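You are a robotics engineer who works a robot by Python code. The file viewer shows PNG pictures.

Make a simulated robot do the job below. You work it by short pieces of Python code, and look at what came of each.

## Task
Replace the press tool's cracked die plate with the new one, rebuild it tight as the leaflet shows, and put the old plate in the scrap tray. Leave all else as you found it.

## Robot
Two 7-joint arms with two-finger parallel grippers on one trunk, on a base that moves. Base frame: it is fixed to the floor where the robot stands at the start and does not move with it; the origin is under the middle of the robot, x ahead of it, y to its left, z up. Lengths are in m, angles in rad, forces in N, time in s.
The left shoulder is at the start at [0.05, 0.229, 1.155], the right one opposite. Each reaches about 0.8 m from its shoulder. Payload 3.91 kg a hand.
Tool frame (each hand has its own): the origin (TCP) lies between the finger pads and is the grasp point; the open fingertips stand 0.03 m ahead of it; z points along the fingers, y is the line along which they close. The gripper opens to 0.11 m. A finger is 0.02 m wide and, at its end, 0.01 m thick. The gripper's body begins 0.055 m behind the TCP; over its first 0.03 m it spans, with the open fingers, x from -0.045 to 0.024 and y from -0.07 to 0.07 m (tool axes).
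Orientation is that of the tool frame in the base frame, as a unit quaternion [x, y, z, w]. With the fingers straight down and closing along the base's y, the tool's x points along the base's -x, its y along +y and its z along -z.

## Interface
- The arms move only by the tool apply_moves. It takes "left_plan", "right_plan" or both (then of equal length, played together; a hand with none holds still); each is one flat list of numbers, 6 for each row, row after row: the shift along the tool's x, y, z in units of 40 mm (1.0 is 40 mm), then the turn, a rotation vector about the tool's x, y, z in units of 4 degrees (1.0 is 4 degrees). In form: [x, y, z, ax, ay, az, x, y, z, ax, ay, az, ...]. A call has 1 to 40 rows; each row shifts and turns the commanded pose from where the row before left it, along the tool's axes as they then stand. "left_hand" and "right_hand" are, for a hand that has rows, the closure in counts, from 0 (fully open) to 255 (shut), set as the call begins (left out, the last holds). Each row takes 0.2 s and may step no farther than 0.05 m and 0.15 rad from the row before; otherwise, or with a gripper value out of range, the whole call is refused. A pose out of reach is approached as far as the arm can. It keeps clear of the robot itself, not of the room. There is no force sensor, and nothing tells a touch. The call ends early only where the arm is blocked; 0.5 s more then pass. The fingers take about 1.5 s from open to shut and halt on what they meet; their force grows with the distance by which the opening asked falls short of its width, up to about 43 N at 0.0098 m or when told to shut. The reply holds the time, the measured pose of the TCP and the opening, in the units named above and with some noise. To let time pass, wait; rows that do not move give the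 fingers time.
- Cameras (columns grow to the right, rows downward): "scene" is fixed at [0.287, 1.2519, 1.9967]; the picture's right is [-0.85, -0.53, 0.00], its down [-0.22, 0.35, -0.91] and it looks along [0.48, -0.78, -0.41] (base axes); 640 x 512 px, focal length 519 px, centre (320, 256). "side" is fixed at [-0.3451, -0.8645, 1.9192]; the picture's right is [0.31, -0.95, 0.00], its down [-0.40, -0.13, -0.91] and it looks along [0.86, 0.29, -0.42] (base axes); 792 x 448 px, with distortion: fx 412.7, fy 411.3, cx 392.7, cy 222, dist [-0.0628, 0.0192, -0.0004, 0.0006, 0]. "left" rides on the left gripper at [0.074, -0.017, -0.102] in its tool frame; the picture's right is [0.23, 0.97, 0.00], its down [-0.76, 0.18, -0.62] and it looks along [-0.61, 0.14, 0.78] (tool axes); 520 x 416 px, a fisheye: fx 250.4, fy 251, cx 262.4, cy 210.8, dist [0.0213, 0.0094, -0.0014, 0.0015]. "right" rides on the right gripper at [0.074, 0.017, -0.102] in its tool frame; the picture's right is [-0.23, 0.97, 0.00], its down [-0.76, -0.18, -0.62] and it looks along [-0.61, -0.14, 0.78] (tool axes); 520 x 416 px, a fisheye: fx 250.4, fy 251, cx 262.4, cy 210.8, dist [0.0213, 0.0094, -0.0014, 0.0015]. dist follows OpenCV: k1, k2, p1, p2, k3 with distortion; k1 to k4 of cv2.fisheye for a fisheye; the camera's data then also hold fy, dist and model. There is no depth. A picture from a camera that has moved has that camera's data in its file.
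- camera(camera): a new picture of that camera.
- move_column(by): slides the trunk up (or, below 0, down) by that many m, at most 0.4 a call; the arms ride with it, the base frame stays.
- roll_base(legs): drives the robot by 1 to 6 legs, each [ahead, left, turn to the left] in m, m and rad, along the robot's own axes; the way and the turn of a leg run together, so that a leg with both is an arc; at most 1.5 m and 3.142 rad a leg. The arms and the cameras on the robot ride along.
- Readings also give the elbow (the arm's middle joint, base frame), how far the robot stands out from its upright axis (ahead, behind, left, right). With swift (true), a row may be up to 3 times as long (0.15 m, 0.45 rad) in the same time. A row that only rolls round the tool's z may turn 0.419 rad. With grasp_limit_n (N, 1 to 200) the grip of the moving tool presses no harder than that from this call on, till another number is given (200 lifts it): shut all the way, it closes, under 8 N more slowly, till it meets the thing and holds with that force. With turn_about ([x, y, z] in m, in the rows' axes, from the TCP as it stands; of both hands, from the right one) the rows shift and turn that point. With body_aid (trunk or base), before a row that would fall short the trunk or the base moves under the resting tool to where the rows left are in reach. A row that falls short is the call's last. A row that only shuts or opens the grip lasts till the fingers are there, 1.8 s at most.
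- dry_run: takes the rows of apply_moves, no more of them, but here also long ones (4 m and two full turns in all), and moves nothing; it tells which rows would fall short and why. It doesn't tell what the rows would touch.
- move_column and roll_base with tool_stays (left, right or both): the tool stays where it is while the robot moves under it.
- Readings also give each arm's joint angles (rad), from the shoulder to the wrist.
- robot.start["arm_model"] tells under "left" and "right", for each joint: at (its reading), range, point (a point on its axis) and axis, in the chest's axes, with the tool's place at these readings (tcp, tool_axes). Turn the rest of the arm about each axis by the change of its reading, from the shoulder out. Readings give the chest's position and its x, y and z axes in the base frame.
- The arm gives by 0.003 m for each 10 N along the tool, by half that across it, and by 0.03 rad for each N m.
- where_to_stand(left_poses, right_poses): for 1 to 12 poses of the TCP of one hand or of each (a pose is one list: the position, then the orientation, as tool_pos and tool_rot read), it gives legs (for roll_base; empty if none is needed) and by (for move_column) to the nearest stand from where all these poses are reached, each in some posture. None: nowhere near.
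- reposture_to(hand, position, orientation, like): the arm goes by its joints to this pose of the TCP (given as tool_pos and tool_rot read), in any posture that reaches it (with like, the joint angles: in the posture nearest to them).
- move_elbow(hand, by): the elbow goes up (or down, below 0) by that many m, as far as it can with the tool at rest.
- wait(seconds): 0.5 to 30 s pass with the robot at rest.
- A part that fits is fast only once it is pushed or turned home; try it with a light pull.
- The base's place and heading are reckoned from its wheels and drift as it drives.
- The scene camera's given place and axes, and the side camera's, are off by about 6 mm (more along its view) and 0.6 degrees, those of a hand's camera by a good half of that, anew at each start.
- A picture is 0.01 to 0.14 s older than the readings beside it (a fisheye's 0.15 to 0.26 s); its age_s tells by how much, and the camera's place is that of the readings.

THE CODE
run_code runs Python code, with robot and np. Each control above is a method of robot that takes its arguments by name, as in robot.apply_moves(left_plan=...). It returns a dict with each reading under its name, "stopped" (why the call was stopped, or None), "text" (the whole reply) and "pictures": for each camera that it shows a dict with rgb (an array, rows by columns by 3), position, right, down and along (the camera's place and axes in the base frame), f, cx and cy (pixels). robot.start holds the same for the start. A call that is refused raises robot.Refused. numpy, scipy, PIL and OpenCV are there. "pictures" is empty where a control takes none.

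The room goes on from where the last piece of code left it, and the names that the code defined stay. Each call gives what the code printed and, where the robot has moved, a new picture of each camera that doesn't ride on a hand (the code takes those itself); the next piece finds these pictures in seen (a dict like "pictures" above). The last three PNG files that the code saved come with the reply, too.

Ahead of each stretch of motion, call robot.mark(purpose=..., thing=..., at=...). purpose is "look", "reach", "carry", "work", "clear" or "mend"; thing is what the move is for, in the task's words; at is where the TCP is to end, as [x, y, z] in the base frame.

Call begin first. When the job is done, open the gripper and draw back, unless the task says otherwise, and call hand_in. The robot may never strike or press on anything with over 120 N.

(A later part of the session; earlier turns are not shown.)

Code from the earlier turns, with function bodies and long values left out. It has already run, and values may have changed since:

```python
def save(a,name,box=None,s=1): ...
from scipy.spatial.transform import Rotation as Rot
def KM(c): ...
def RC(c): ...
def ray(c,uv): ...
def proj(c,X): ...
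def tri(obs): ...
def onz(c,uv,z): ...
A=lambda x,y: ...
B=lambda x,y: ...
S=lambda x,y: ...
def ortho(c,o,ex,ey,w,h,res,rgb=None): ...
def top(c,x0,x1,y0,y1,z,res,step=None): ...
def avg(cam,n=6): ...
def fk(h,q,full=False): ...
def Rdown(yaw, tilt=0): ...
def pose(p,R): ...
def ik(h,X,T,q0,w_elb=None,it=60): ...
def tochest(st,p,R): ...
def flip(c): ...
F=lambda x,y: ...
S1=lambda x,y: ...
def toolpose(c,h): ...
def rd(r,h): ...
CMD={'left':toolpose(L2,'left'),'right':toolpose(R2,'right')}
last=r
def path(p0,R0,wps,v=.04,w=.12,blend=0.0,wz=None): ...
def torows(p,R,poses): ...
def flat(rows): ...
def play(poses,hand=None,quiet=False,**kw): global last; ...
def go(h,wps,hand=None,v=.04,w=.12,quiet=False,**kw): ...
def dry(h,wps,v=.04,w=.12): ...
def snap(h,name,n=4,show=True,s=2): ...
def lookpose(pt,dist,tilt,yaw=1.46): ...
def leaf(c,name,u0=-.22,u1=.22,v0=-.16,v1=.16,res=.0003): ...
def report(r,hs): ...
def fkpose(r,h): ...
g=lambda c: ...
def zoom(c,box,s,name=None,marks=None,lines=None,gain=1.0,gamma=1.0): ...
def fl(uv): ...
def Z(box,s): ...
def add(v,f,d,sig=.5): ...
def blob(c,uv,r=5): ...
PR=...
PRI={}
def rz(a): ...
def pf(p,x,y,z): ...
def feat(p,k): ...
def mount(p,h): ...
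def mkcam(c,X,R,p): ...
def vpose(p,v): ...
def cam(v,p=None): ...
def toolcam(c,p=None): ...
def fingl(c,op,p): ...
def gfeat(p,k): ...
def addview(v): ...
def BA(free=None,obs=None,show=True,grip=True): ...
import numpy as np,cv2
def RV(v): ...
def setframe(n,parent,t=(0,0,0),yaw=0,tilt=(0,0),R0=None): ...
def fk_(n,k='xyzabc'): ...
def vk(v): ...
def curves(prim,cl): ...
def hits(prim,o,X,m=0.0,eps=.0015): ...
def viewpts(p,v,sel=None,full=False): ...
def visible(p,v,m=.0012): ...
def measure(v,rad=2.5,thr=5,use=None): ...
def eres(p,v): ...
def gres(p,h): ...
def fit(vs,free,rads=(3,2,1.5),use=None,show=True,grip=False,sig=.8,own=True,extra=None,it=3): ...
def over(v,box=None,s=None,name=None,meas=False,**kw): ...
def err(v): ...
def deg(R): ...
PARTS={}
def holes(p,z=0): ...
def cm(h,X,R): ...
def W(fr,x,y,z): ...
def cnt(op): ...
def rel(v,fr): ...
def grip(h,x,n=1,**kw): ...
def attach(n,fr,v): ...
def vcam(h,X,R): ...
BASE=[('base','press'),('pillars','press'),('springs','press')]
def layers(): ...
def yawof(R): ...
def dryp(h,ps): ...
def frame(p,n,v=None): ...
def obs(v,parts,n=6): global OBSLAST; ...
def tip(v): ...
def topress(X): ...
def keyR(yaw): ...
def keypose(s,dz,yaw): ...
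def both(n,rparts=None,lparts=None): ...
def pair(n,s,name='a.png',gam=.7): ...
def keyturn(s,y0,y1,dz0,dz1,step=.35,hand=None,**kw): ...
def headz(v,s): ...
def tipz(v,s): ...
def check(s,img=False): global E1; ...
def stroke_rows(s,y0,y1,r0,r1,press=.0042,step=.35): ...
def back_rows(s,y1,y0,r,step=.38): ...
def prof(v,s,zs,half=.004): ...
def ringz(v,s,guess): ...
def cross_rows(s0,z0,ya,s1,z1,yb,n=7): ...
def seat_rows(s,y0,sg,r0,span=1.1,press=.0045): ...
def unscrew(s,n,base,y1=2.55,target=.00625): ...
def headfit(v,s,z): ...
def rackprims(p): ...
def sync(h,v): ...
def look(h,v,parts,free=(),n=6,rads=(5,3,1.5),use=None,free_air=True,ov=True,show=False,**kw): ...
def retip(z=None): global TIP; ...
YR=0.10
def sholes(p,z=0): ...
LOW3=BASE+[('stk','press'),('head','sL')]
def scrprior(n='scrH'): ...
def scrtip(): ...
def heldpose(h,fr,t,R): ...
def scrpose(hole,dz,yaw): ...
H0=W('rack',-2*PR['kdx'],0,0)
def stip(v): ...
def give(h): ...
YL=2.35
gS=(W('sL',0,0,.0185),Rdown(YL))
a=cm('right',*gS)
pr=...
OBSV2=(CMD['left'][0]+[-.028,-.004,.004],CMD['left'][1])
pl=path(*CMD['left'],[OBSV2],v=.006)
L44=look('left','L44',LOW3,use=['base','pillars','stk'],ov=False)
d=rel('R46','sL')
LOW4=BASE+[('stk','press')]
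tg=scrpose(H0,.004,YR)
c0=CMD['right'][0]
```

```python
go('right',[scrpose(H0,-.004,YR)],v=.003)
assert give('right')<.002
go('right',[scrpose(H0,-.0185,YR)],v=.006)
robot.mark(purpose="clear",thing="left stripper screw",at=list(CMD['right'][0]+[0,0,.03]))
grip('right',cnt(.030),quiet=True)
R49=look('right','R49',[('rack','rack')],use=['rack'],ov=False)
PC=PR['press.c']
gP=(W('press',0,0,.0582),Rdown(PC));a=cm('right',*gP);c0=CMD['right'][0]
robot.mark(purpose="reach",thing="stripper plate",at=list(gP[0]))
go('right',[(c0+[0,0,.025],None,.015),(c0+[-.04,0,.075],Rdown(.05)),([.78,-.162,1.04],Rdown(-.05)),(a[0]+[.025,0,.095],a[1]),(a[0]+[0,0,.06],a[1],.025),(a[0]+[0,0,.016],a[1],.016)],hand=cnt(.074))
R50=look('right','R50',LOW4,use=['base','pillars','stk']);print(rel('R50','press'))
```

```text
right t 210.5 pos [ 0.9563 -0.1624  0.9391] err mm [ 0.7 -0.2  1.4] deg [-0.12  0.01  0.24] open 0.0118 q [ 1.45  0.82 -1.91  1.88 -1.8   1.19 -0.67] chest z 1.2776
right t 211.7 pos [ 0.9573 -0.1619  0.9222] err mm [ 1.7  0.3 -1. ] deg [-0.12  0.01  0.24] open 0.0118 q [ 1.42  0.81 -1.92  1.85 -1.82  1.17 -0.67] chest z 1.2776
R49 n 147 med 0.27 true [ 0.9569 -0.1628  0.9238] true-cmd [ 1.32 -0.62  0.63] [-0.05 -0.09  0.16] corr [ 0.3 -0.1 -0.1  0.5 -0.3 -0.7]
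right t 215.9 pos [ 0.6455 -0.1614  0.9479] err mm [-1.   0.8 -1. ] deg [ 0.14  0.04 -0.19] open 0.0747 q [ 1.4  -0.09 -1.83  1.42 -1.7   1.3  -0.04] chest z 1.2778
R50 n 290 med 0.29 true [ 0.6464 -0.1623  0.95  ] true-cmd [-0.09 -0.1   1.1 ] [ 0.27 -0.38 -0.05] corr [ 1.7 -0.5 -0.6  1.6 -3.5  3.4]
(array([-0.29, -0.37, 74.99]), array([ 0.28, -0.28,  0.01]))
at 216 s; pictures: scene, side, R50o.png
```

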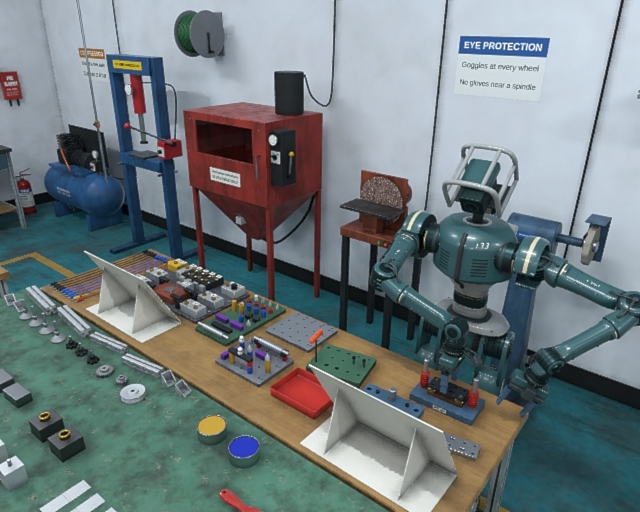

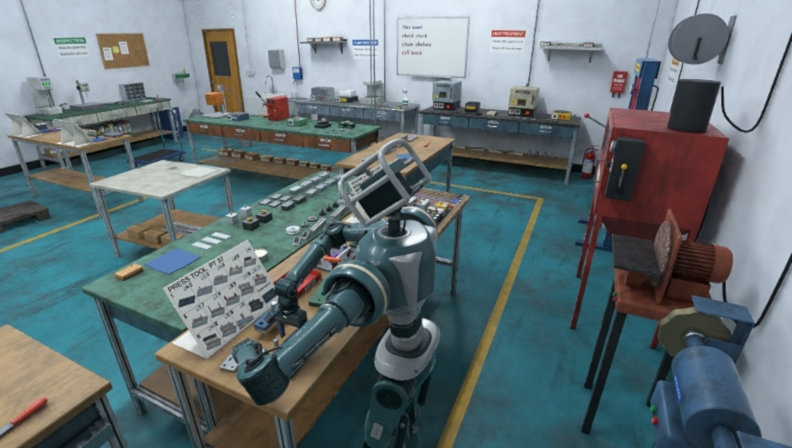

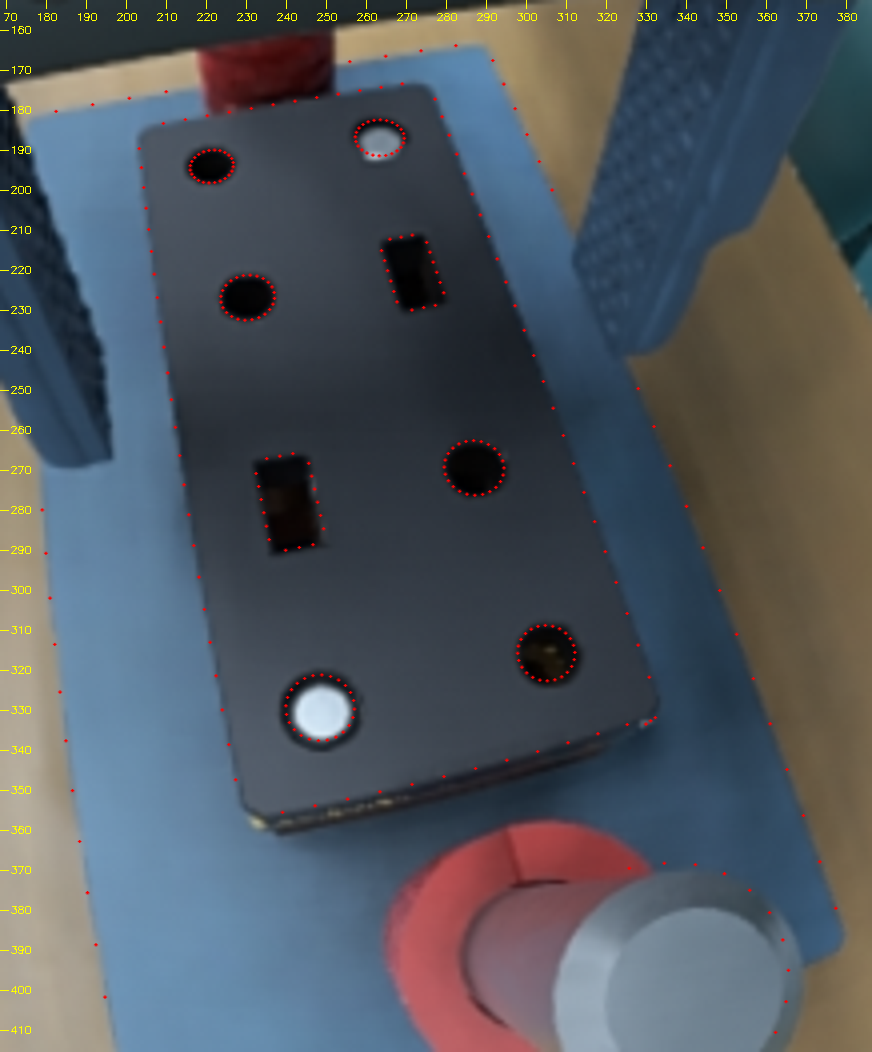

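```python
PR['Sdr']=.0051;PR['Ssr']=.0042
USE=['base','stk']
go('right',[cm('right',*gP)],v=.008)
R51=look('right','R51',LOW4,use=USE,ov=False);d=rel('R51','press');print(d)
if abs(d[0][1])>.7 or abs(d[0][2]-58.2)>1.3: go('right',[cm('right',*gP)],quiet=True)
grip('right',255)
R52=look('right','R52',LOW4,use=USE,ov=False,free_air=False);print(rel('R52','press'))
layers();setframe('strip','press',(0,0,PR['dt']+PR['gt']+PR['st']));attach('stripH','strip','R52')
robot.mark(purpose="carry",thing="stripper plate (set aside on the bench)",at=[.85,-.245,.885])
go('right',[(CMD['right'][0]+[0,0,.006],None,.003)])
if give('right')>-.004: go('right',[(CMD['right'][0]+[0,0,.016],None,.006)])
R53=snap('right','R53',6);R53['rd']=dict(last);O53=snap('left','O53',6,show=False);zoom(O53,(360,260,520,410),7,'b.png',gamma=.75);
```

```text
right t 217.0 pos [ 0.6452 -0.1615  0.9321] err mm [-0.2 -0.2 -0.3] deg [-0.08 -0.04  0.01] open 0.0747 q [ 1.37 -0.09 -1.85  1.39 -1.72  1.27 -0.05] chest z 1.2778
R51 n 260 med 0.26 true [ 0.6475 -0.1619  0.935 ] true-cmd [ 2.15 -0.6   2.57] [ 0.03 -0.04  0.06] corr [ 1.3 -1.5  1.5  0.2 -0.7  3.7]
(array([ 0.82,  0.2 , 60.  ]), array([-0.13,  0.23, -0.09]))
right t 218.7 pos [ 0.6452 -0.1621  0.9306] err mm [ 0.3 -1.  -0.4] deg [-0.05  0.32 -0.05] open 0.0575 q [ 1.37 -0.09 -1.86  1.39 -1.73  1.27 -0.05] chest z 1.2778
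R52 n 248 med 0.27 true [ 0.6468 -0.1622  0.931 ] true-cmd [ 1.89 -1.08  0.01] [-0.02  0.22 -0.  ] corr [ 1.3 -0.7  0.6  0.2 -1.   2. ]
(array([ 0.06, -0.14, 56.  ]), array([-0.09,  0.24, -0.1 ]))
right t 219.8 pos [ 0.6452 -0.1605  0.9352] err mm [ 0.3  0.6 -1.8] deg [-0.16  0.33 -0.05] open 0.0575 q [ 1.38 -0.09 -1.85  1.4  -1.72  1.28 -0.05] chest z 1.2778
right t 220.8 pos [ 0.6455 -0.1604  0.9529] err mm [ 0.6  0.7 -0.1] deg [-0.16  0.33 -0.05] open 0.0575 q [ 1.41 -0.08 -1.83  1.42 -1.7   1.3  -0.04] chest z 1.2778
R53 cam-tool [ 0.6443 -0.1592  0.954 ] vs cmd mm [-0.6  1.9  1. ] deg [-0.03  0.23 -0.18]
O53 cam-tool [ 0.4394 -0.1735  0.9291] vs cmd mm [-0.5 -0.3 -1. ] deg [-0.11  0.    0.03]
at 221 s; pictures: scene, side, R53.png, b.png
```

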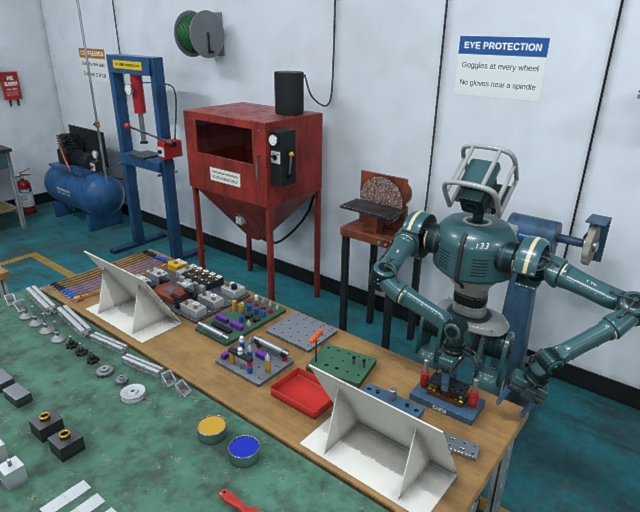

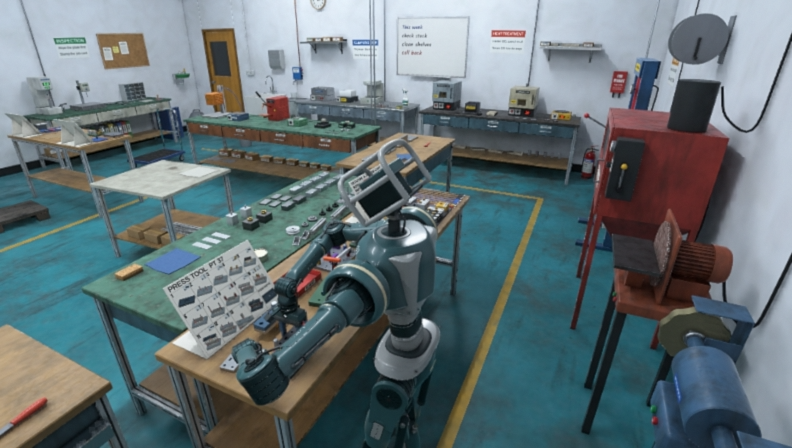

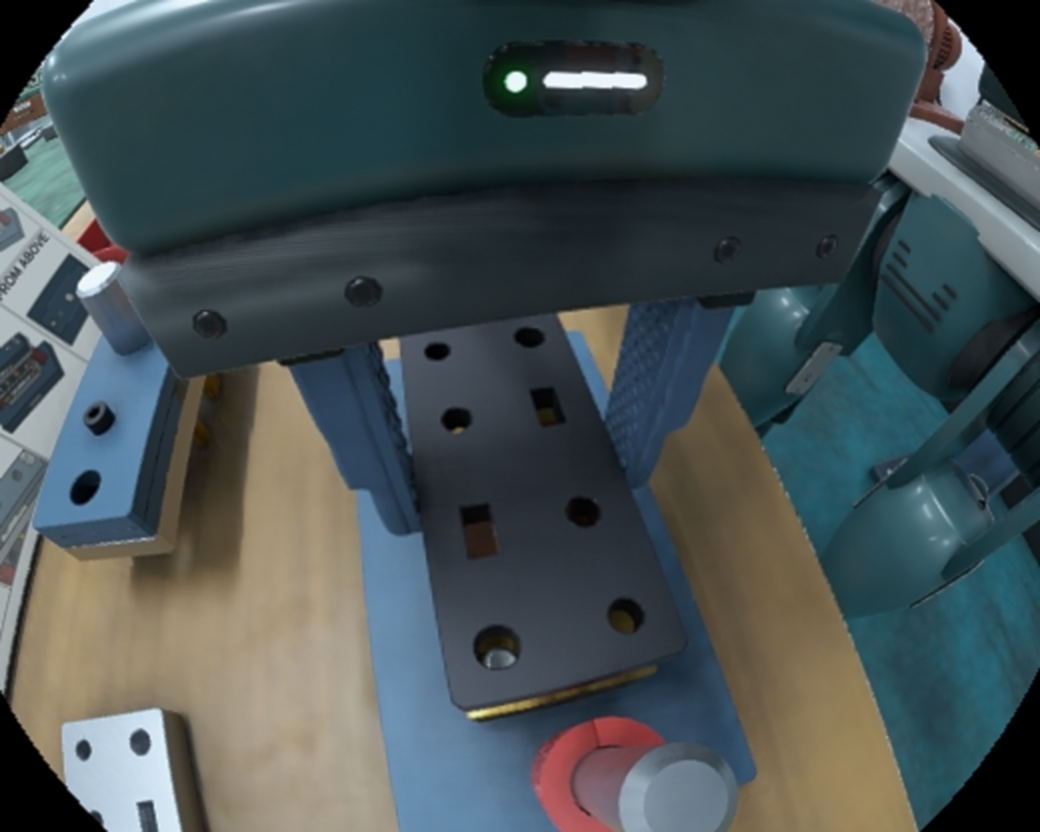

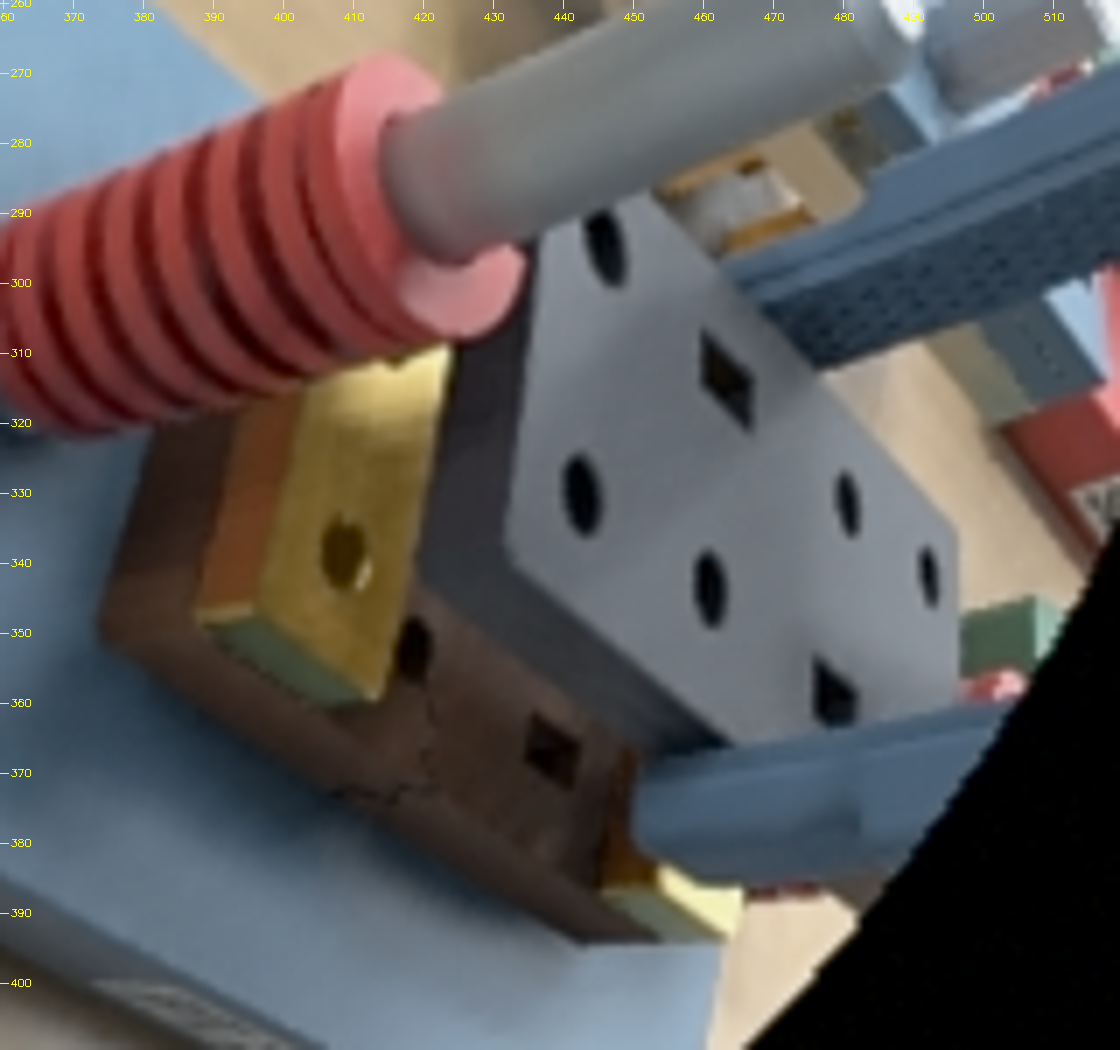

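```python
R53['parts']=BASE+[('strip','stripH')];R53['tp']=toolpose(R53,'right');addview('R53')
fit(['R53'],[],use=['base','pillars'],show=False);sync('right','R53');print(err('R53')[0]*1e3)
ZB=PR['press.z']-PR['bt'];print('bench',ZB)
c0=CMD['right'][0];tg=cm('right',[.85,-.255,ZB+.0302],Rdown(PC))
go('right',[(c0+[-.002,-.02,.008],None,.015),(c0+[-.002,-.07,.012],None,.03),([.675,-.262,.965],None,.03),([.80,-.265,.96],None),(tg[0]+[-.005,0,.045],tg[1],.03),(tg[0]+[0,0,.012],tg[1],.018),(tg[0]+[0,0,.002],tg[1],.005)])
g0=give('right')
go('right',[(tg[0]+[0,0,-.002],None,.002)])
R54=snap('right','R54',6)
```

```text
[-0.2863 -0.8443 -0.5165]
bench 0.8508531059638703
right t 224.1 pos [ 0.8515 -0.2543  0.8835] err mm [ 1.2 -0.1 -0.1] deg [0.09 0.06 0.31] open 0.0575 q [ 1.4   0.54 -2.12  2.06 -2.05  1.1   0.08] chest z 1.2744
right t 225.1 pos [ 0.8521 -0.2544  0.8812] err mm [ 1.8 -0.2  1.6] deg [-0.03 -0.05  0.42] open 0.0575 q [ 1.4   0.54 -2.12  2.05 -2.05  1.09  0.08] chest z 1.2744
R54 cam-tool [ 0.8518 -0.2524  0.8807] vs cmd mm [1.5 1.7 1.1] deg [-0.05 -0.13  0.3 ]
at 225 s; pictures: scene, side, R54.png
```

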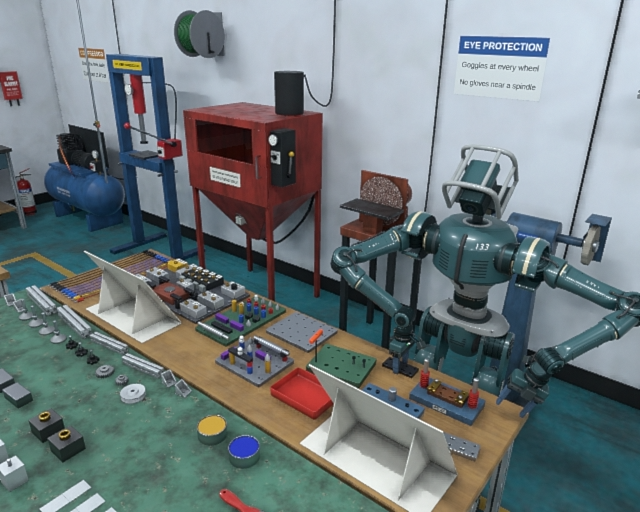

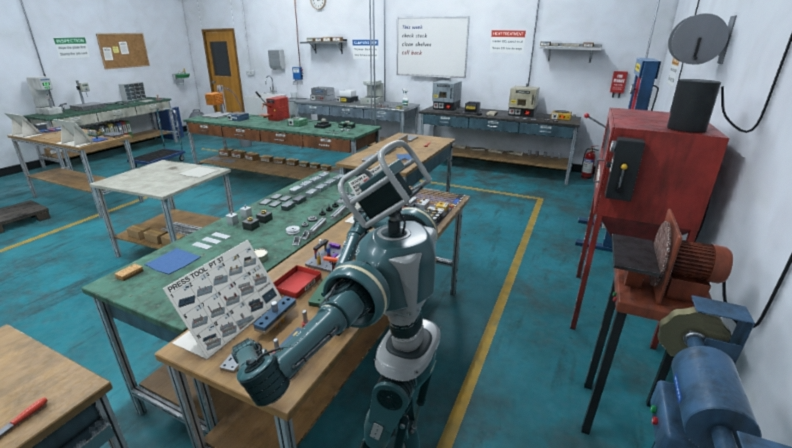

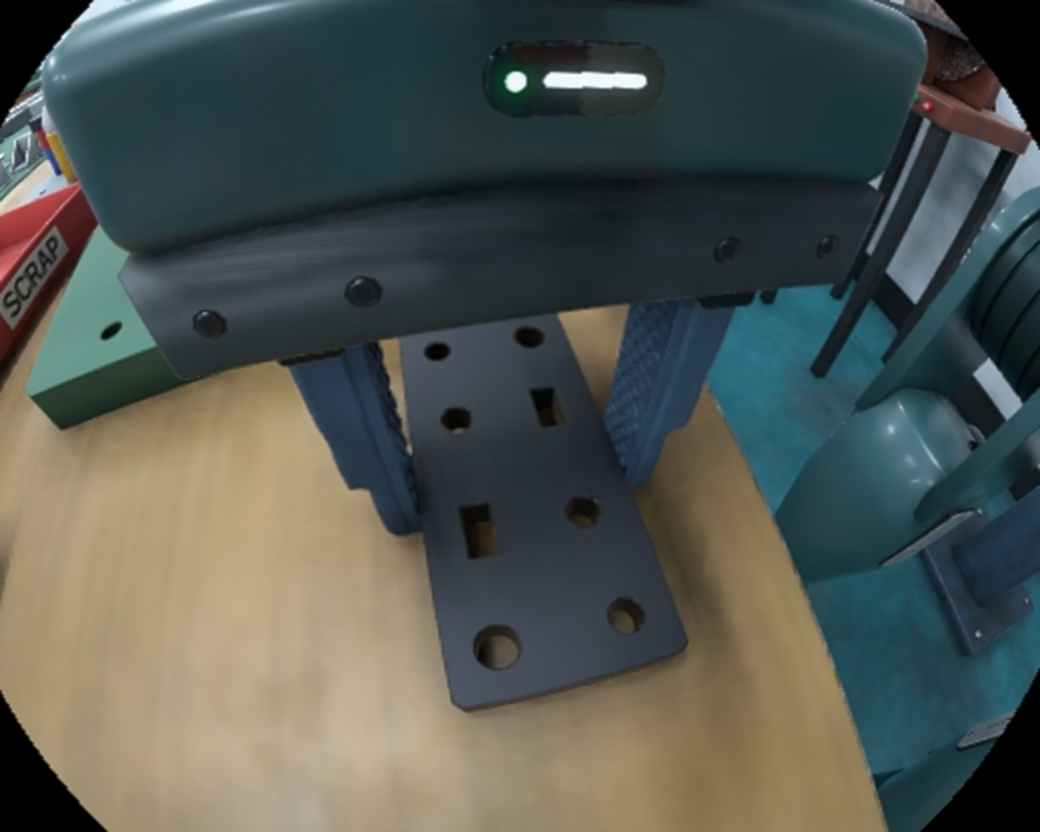

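```python
robot.mark(purpose="clear",thing="stripper plate",at=list(CMD['right'][0]+[0,0,.04]))
go('right',[(CMD['right'][0]+[0,0,.002],None)],hand=cnt(.074),quiet=True);grip('right',cnt(.074),quiet=True)
X,R=rd(last,'right');setframe('stripB','world',[X[0],X[1],ZB+PR['st']],PC)
R55=look('right','R55',[('strip','stripB')],free=fk_('stripB','xyc'),ov=False,show=True);STRIPB=dict(cmd=CMD['right'],v='R55')
TI=np.radians(13)
def tippose(fr,x,y,z,yaw,tilt):
    """tool pose with the fingertips' middle at this point"""
    t,Q=frame(PR,fr);R=Q@Rdown(yaw,tilt);return t+Q@[x,y,z]-R@[0,0,.03],R
PR['dwr']=.0046;PR['dwh']=.0355
PARTS['guide']=lambda p:[('box',0,0,-p['gt'],0,p['gw'],p['dy'],'tv'),('hole',0,p['hy'],0,p['Sdr']),('hole',0,-p['hy'],0,p['Ssr'])]
PARTS['dowels']=lambda p:[('cyl',s*p['hx'],-s*p['hy'],0,p['dwh']-.001,p['dwr'],'Ts') for s in(-1,1)]
setframe('gL','press',(-PR['hx'],0,PR['dt']+PR['gt']));setframe('gR','press',(PR['hx'],0,PR['dt']+PR['gt']),np.pi)
PARTS['olddie']=lambda p:[('box',0,0,-p['dt'],0,p['dx'],p['dy'],'tvb')]+holes(p)
LOW5=BASE+[('olddie','old'),('guide','gL'),('guide','gR'),('dowels','press')]
gG=tippose('press',.047,0,.0195,0,TI);a=cm('right',*gG);c0=CMD['right'][0]
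robot.mark(purpose="reach",thing="right brass guide",at=list(gG[0]))
go('right',[(c0+[0,0,.03],None,.018),(c0+[-.02,.015,.10],Rdown(PC,.07)),([.765,-.195,1.035],Rdown(PC,.16)),(a[0]+[.012,0,.105],a[1]),(a[0]+[0,0,.065],a[1],.025),(a[0]+[0,0,.022],a[1],.016)])
R56=look('right','R56',LOW5,use=['base','pillars','olddie','guide']);print(rel('R56','press'),topress(gG[0])*1e3)
O56=obs('O56',LOW5);fit(['O56'],[],rads=(2,1.5),use=['base','pillars','olddie'],show=False);over('O56',(340,240,520,416),6,gamma=.8)
```

```text
stripB.x=852.47(1.01) stripB.y=-253.55(1.00) stripB.c=-87.36(4.27)
R55 n 224 med 0.24 corr [-0.   0.  -0.7 -0.8 -0.6  0. ] sd [1.  1.  0.2 3.6 3.  3.9]
R55 n 224 med 0.24 true [ 0.8521 -0.2544  0.882 ] true-cmd [ 1.81 -0.25  0.45] [-0.16 -0.09  0.32] corr [-0.   0.  -0.7 -0.8 -0.6  0. ]
right t 229.3 pos [ 0.6856 -0.1668  0.9443] err mm [-0.6 -1.2 -1.1] deg [ 0.1  -0.17 -0.2 ] open 0.0748 q [ 1.48 -0.13 -1.95  1.4  -1.61  1.43 -0.03] chest z 1.2743
R56 n 326 med 0.18 true [ 0.6867 -0.1667  0.9461] true-cmd [ 0.53 -1.08  0.69] [ 0.   -0.38 -0.18] corr [ 1.2 -1.3  0.8 -1.8 -3.3  3.1]
(array([40.27, -0.82, 71.1 ]), array([  0.11, -13.33,  -0.15])) [40.2515 -0.     48.7311]
O56 cam-tool [ 0.4395 -0.1738  0.9293] vs cmd mm [-0.5 -0.5 -0.8] deg [-0.09  0.01  0.04]
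at 229 s; pictures: scene, side, R56o.png, O56o.png
```

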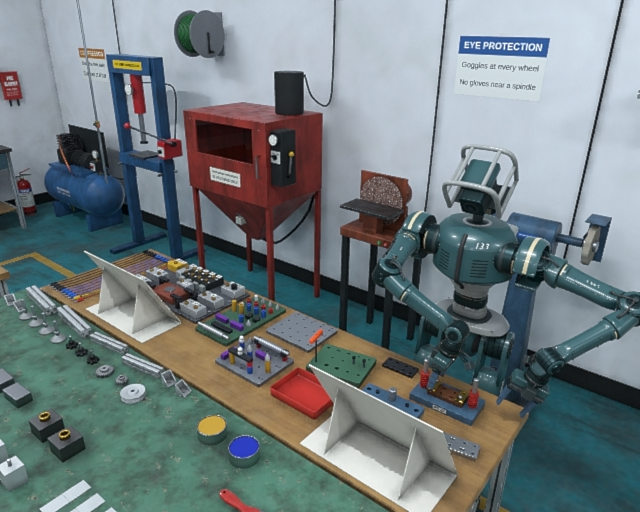

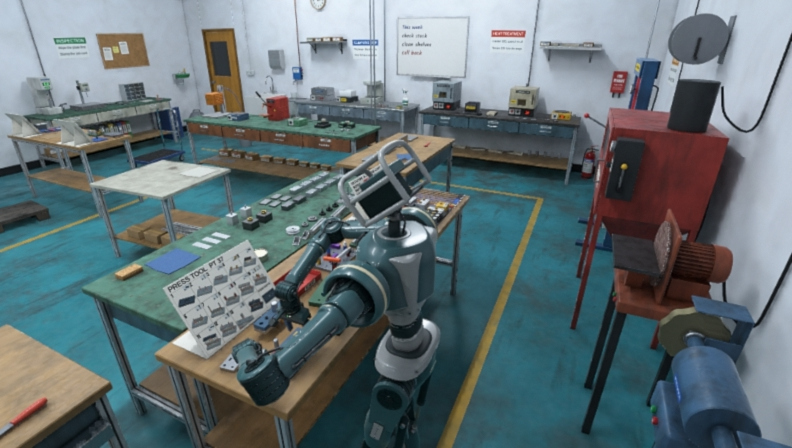

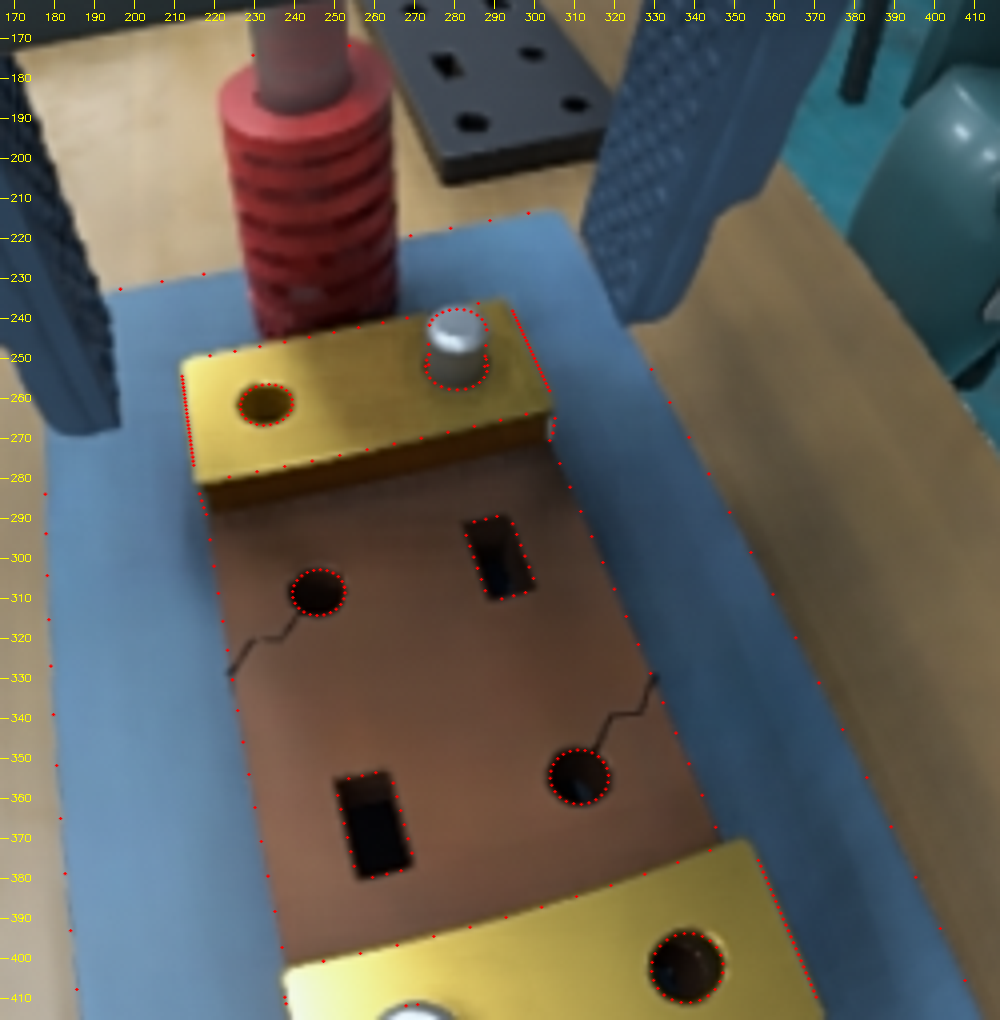

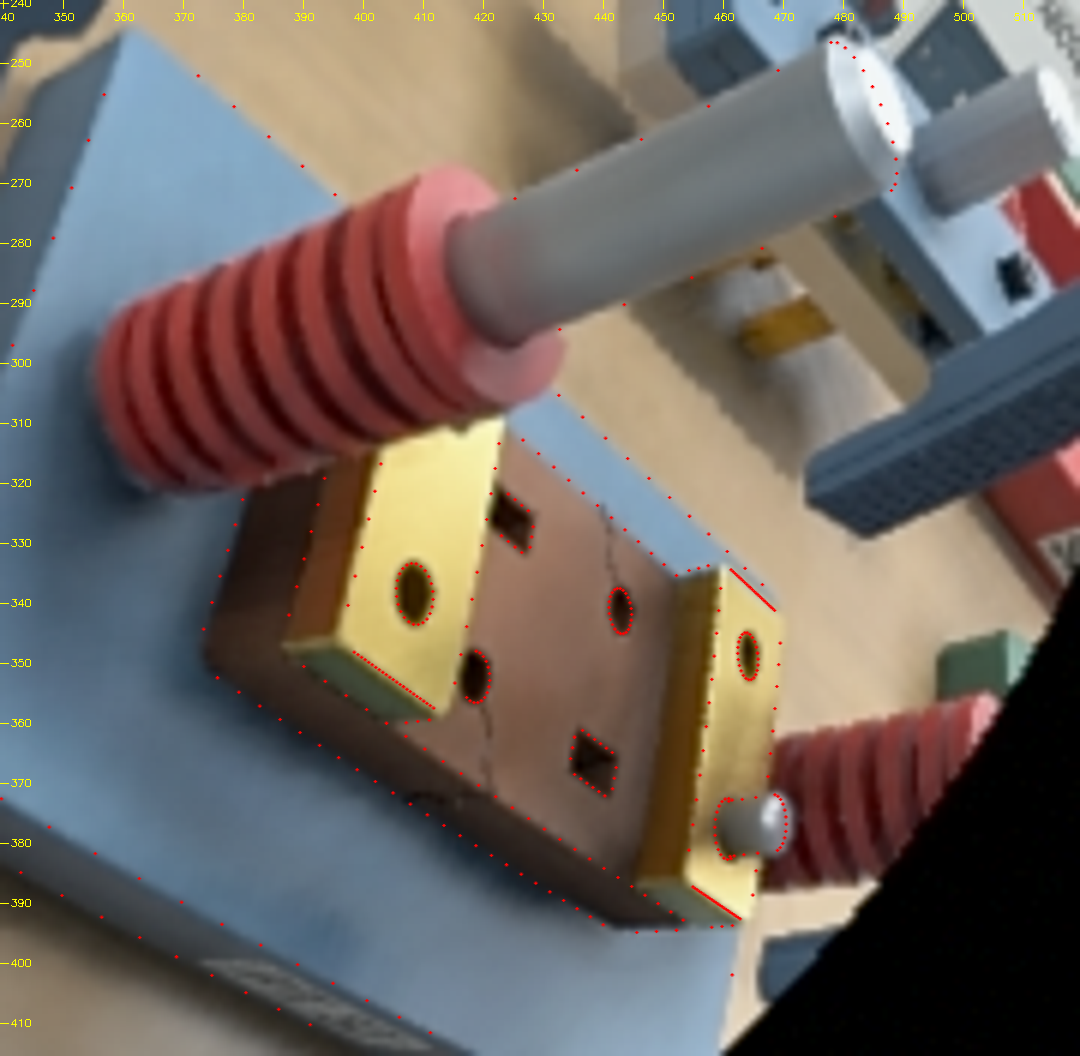

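```python
for k in('dwr','dwh'):PRI[k]=(PR[k],.001)
PRI['Sdr']=(.0051,.0002)
fit(['R56','O56'],['dwr','dwh','gw','old.z','gL.z','gR.z','gt','Ssr'],rads=(2,1.5),use=['base','pillars','olddie','guide','dowels']);sync('right','R56')
go('right',[cm('right',*gG)],v=.007)
U5=['base','pillars','olddie','guide']
R57=look('right','R57',LOW5,use=U5,ov=False);d=rel('R57','press');print(d,topress(gG[0])*1e3)
O57=snap('left','O57',4,show=False);zoom(O57,(340,200,520,416),5,'b.png',gamma=.8);zoom(avg('scene',4),(400,320,500,430),9,'a.png',gamma=.7);
```

```text
dwr=4.93(0.19) dwh=35.86(0.37) gw=12.89(0.10) old.z=15.89(0.23) gL.z=25.66(0.23) gR.z=25.83(0.25) gt=10.00(2.00) Ssr=4.33(0.07)
R56 n 341 med 0.20 corr [ 1.2 -1.3  0.8 -2.  -3.3  2.7] sd [0.1 0.2 0.2 2.7 2.6 1.3]
O56 n 420 med 0.15 corr [ 1.8 -0.5  1.8  3.2 -0.4  0.5] sd [0.2 0.3 0.5 2.2 1.8 1.3]
right t 230.7 pos [ 0.6859 -0.1655  0.9226] err mm [ 0.3 -0.3  0.1] deg [0.19 0.06 0.13] open 0.0748 q [ 1.44 -0.14 -1.98  1.36 -1.64  1.39 -0.04] chest z 1.2743
R57 n 318 med 0.24 true [ 0.6875 -0.1659  0.9236] true-cmd [ 1.92 -0.66  1.12] [ 0.08  0.03 -0.01] corr [ 0.7 -1.6 -0.7  0.1  1.9  1.7]
(array([41.02,  0.02, 48.57]), array([  0.15, -12.78,  -0.08])) [40.2515 -0.     48.7311]
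O57 cam-tool [ 0.4395 -0.1737  0.9293] vs cmd mm [-0.4 -0.4 -0.8] deg [-0.09  0.    0.04]
at 231 s; pictures: scene, side, b.png, a.png
```

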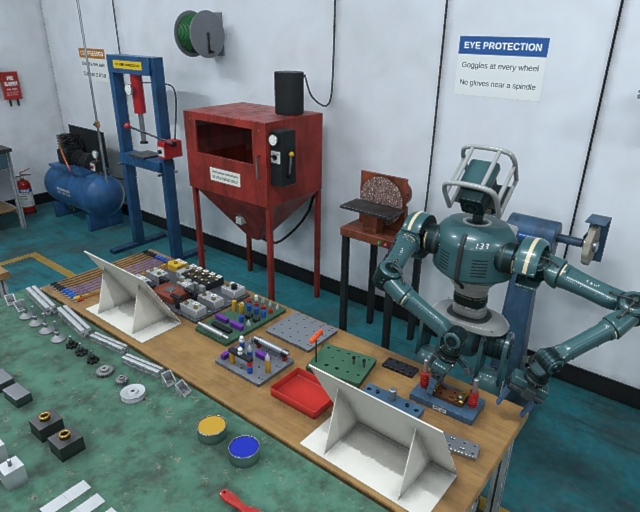

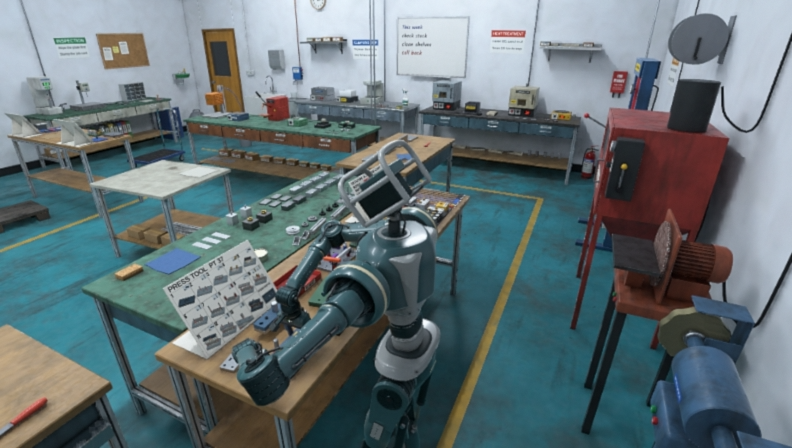

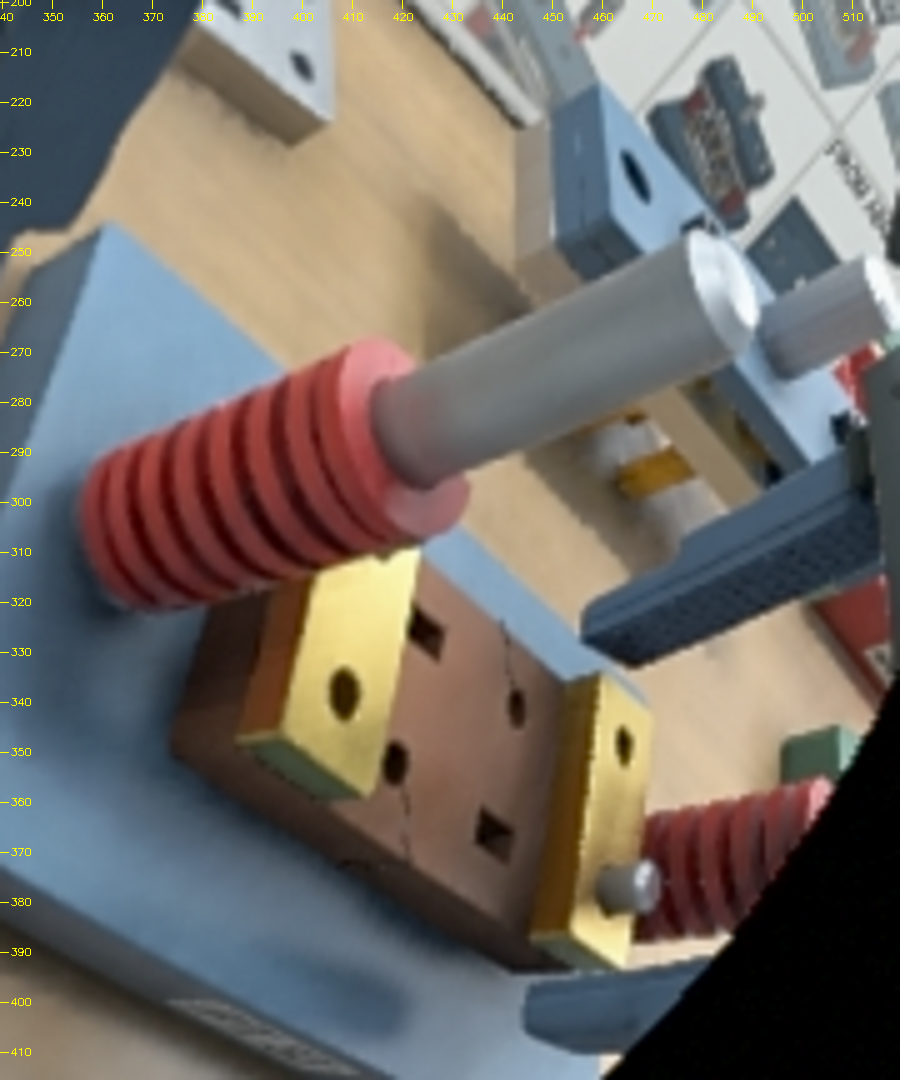

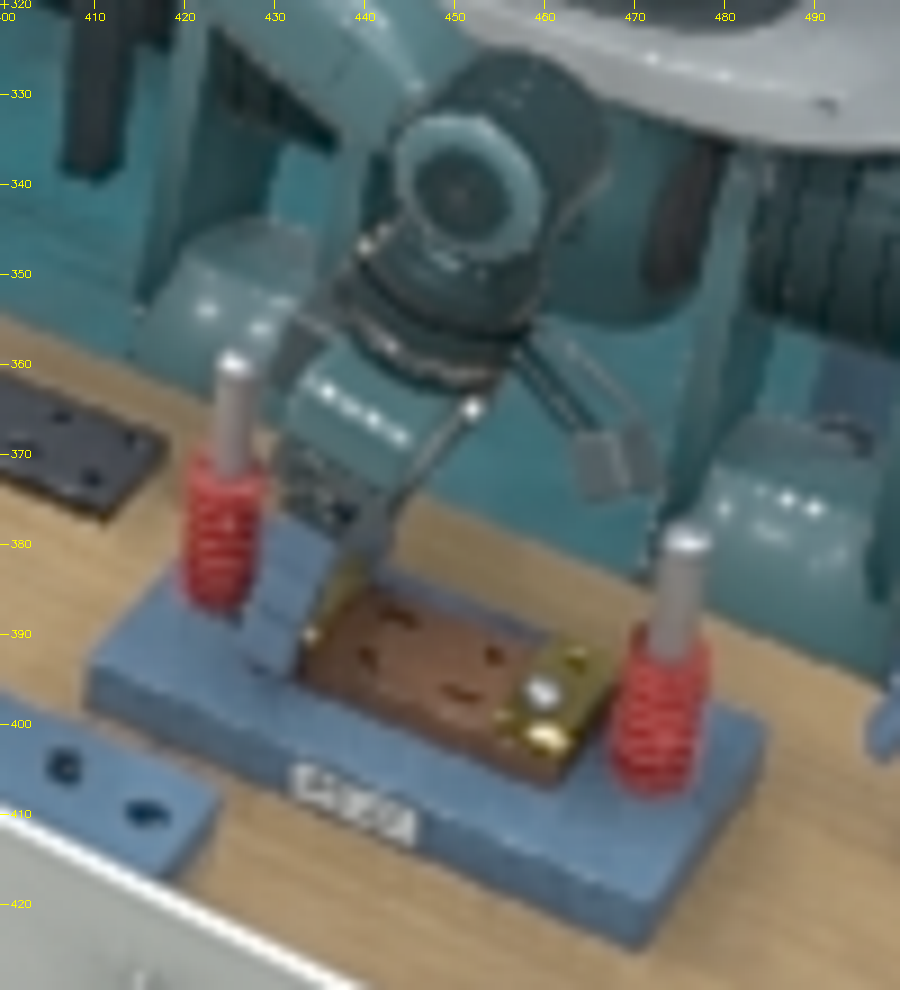

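```python
grip('right',255)
R58=look('right','R58',LOW5,use=U5,ov=False,free_air=False);print(rel('R58','press'));attach('gRH','gR','R58')
robot.mark(purpose="carry",thing="right brass guide (set aside on the bench)",at=[.855,-.12,.884])
go('right',[(CMD['right'][0]+[0,0,.005],None,.003)])
if give('right')>-.003: go('right',[(CMD['right'][0]+[0,0,.02],None,.007)])
LOW6=BASE+[('olddie','old'),('guide','gL'),('dowels','press')]
R59=look('right','R59',LOW6+[('guide','gRH')],use=['base','pillars','olddie','dowels'],ov=False);over('R59',(170,160,420,416))
```

```text
right t 231.8 pos [ 0.6859 -0.1655  0.9227] err mm [-0.4 -0.6 -0.7] deg [ 0.08 -0.03  0.11] open 0.0578 q [ 1.44 -0.14 -1.98  1.36 -1.64  1.39 -0.04] chest z 1.2743
R58 n 294 med 0.24 true [ 0.687  -0.166   0.9236] true-cmd [ 0.64 -1.13  0.13] [-0.   -0.15 -0.11] corr [ 0.2 -1.7 -0.7 -0.  -1.1 -0. ]
(array([40.48, -0.16, 48.54]), array([  0.2 , -12.98,  -0.17]))
right t 232.5 pos [ 0.6855 -0.165   0.9275] err mm [-0.8 -0.1 -0.9] deg [ 0.08 -0.03  0.11] open 0.0578 q [ 1.44 -0.13 -1.97  1.37 -1.64  1.4  -0.04] chest z 1.2743
right t 233.5 pos [ 0.6866 -0.1655  0.9482] err mm [ 0.3 -0.6 -0.2] deg [ 0.08 -0.03  0.11] open 0.0578 q [ 1.48 -0.12 -1.94  1.41 -1.61  1.43 -0.03] chest z 1.2743
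R59 n 185 med 0.21 true [ 0.6869 -0.166   0.9479] true-cmd [ 0.59 -1.1  -0.52] [ 0.16 -0.14 -0.04] corr [ 0.5  0.3 -1.2  1.  -1.1  2.4]
at 234 s; pictures: scene, side, R59o.png
```

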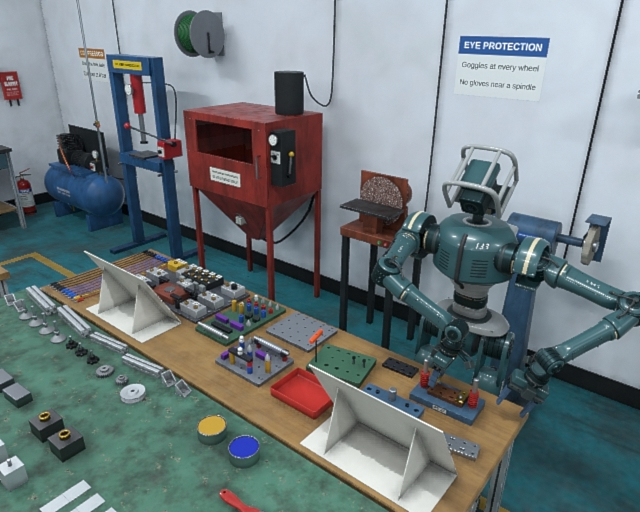

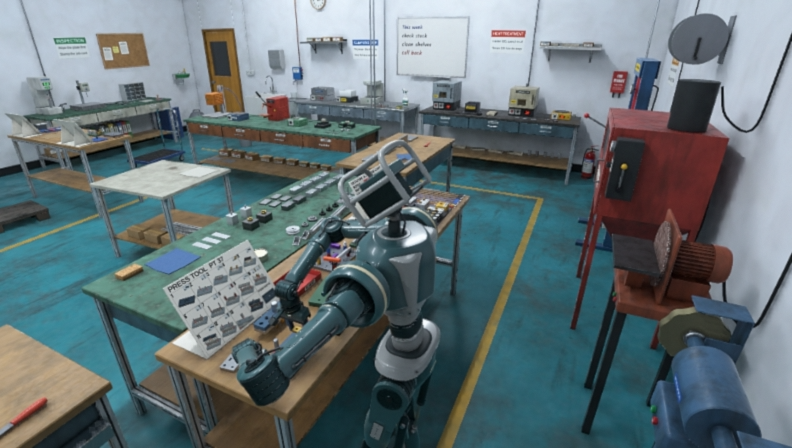

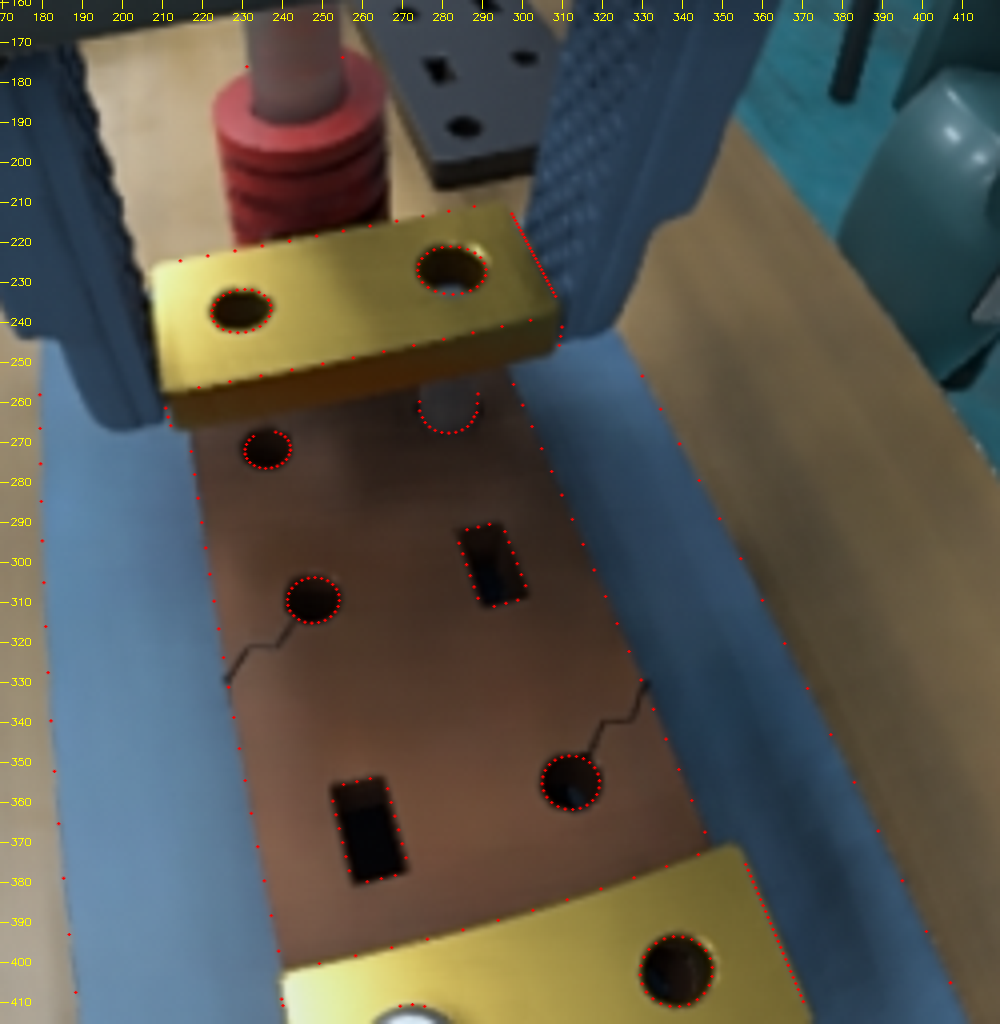

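```python
c0=CMD['right'][0];tgR=heldpose('right','gRH',[.865,-.125,ZB+PR['gt']],rz(PC+np.pi))
pr=path(*CMD['right'],[(c0+[-.002,0,.04],None,.02),(c0+[.008,.002,.085],None,.03),(c0+[.07,.015,.10],None),(tgR[0]+[-.025,-.003,.11],tgR[1]),(tgR[0]+[0,0,.05],tgR[1],.03),(tgR[0]+[0,0,.014],tgR[1],.018),(tgR[0]+[0,0,.004],tgR[1],.006)])
gL_=tippose('press',-.047,0,.0195,np.pi,TI);a=cm('left',*gL_);l0=CMD['left'][0]
pl=[CMD['left']]*4+path(*CMD['left'],[(l0+[.005,0,.055],Rdown(1.95)@Rot.from_euler('x',np.radians(14)).as_matrix(),.025),([.50,-.165,1.045],Rdown(2.45,.08)),(a[0]+[-.02,0,.115],Rdown(2.95,.2)),(a[0]+[0,0,.07],a[1],.025),(a[0]+[0,0,.022],a[1],.016)])
print(len(pr),len(pl))
robot.mark(purpose="carry",thing="right brass guide (left hand reaches for the left guide)",at=list(tgR[0]))
play({'right':pr,'left':pl},{'left':cnt(.074)})
g0=give('right')
go('right',[(tgR[0]+[0,0,-.0015],None,.002)])
L60=look('left','L60',LOW6,use=U5);print(rel('L60','press'),topress(gL_[0])*1e3)
R60=snap('right','R60',4)
```

```text
15 22
right t 238.5 pos [ 0.8554 -0.1241  0.8875] err mm [-1.1  0.2 -0.8] deg [0.06 0.13 0.08] open 0.0578 q [ 1.44  0.29 -2.05  1.51 -1.76  1.26 -0.27] chest z 1.2742
left t 238.5 pos [ 0.6044 -0.1567  0.9461] err mm [-0.5  0.4  0.3] deg [ 0.08  0.34 -0.06] open 0.0741 q [ 1.22  0.6  -1.64  1.92 -1.98  1.65 -0.2 ] chest z 1.2742
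right t 239.7 pos [ 0.8559 -0.1229  0.8819] err mm [-0.6  1.4 -0.9] deg [0.06 0.13 0.08] open 0.0578 q [ 1.42  0.29 -2.06  1.5  -1.76  1.25 -0.27] chest z 1.2742
L60 n 281 med 0.26 true [ 0.6063 -0.1585  0.9459] true-cmd [ 1.31 -1.35  0.13] [0.05 0.22 0.01] corr [ 1.  -1.6 -0.3 -0.7  1.1  0.5]
(array([-40.61,  -0.35,  70.9 ]), array([  0.1 , -13.33, 179.99])) [-40.2515   0.      48.7311]
R60 cam-tool [ 0.8558 -0.1231  0.8824] vs cmd mm [-0.7  1.2 -0.4] deg [ 0.03  0.08 -0.02]
at 240 s; pictures: scene, side, L60o.png, R60.png
```

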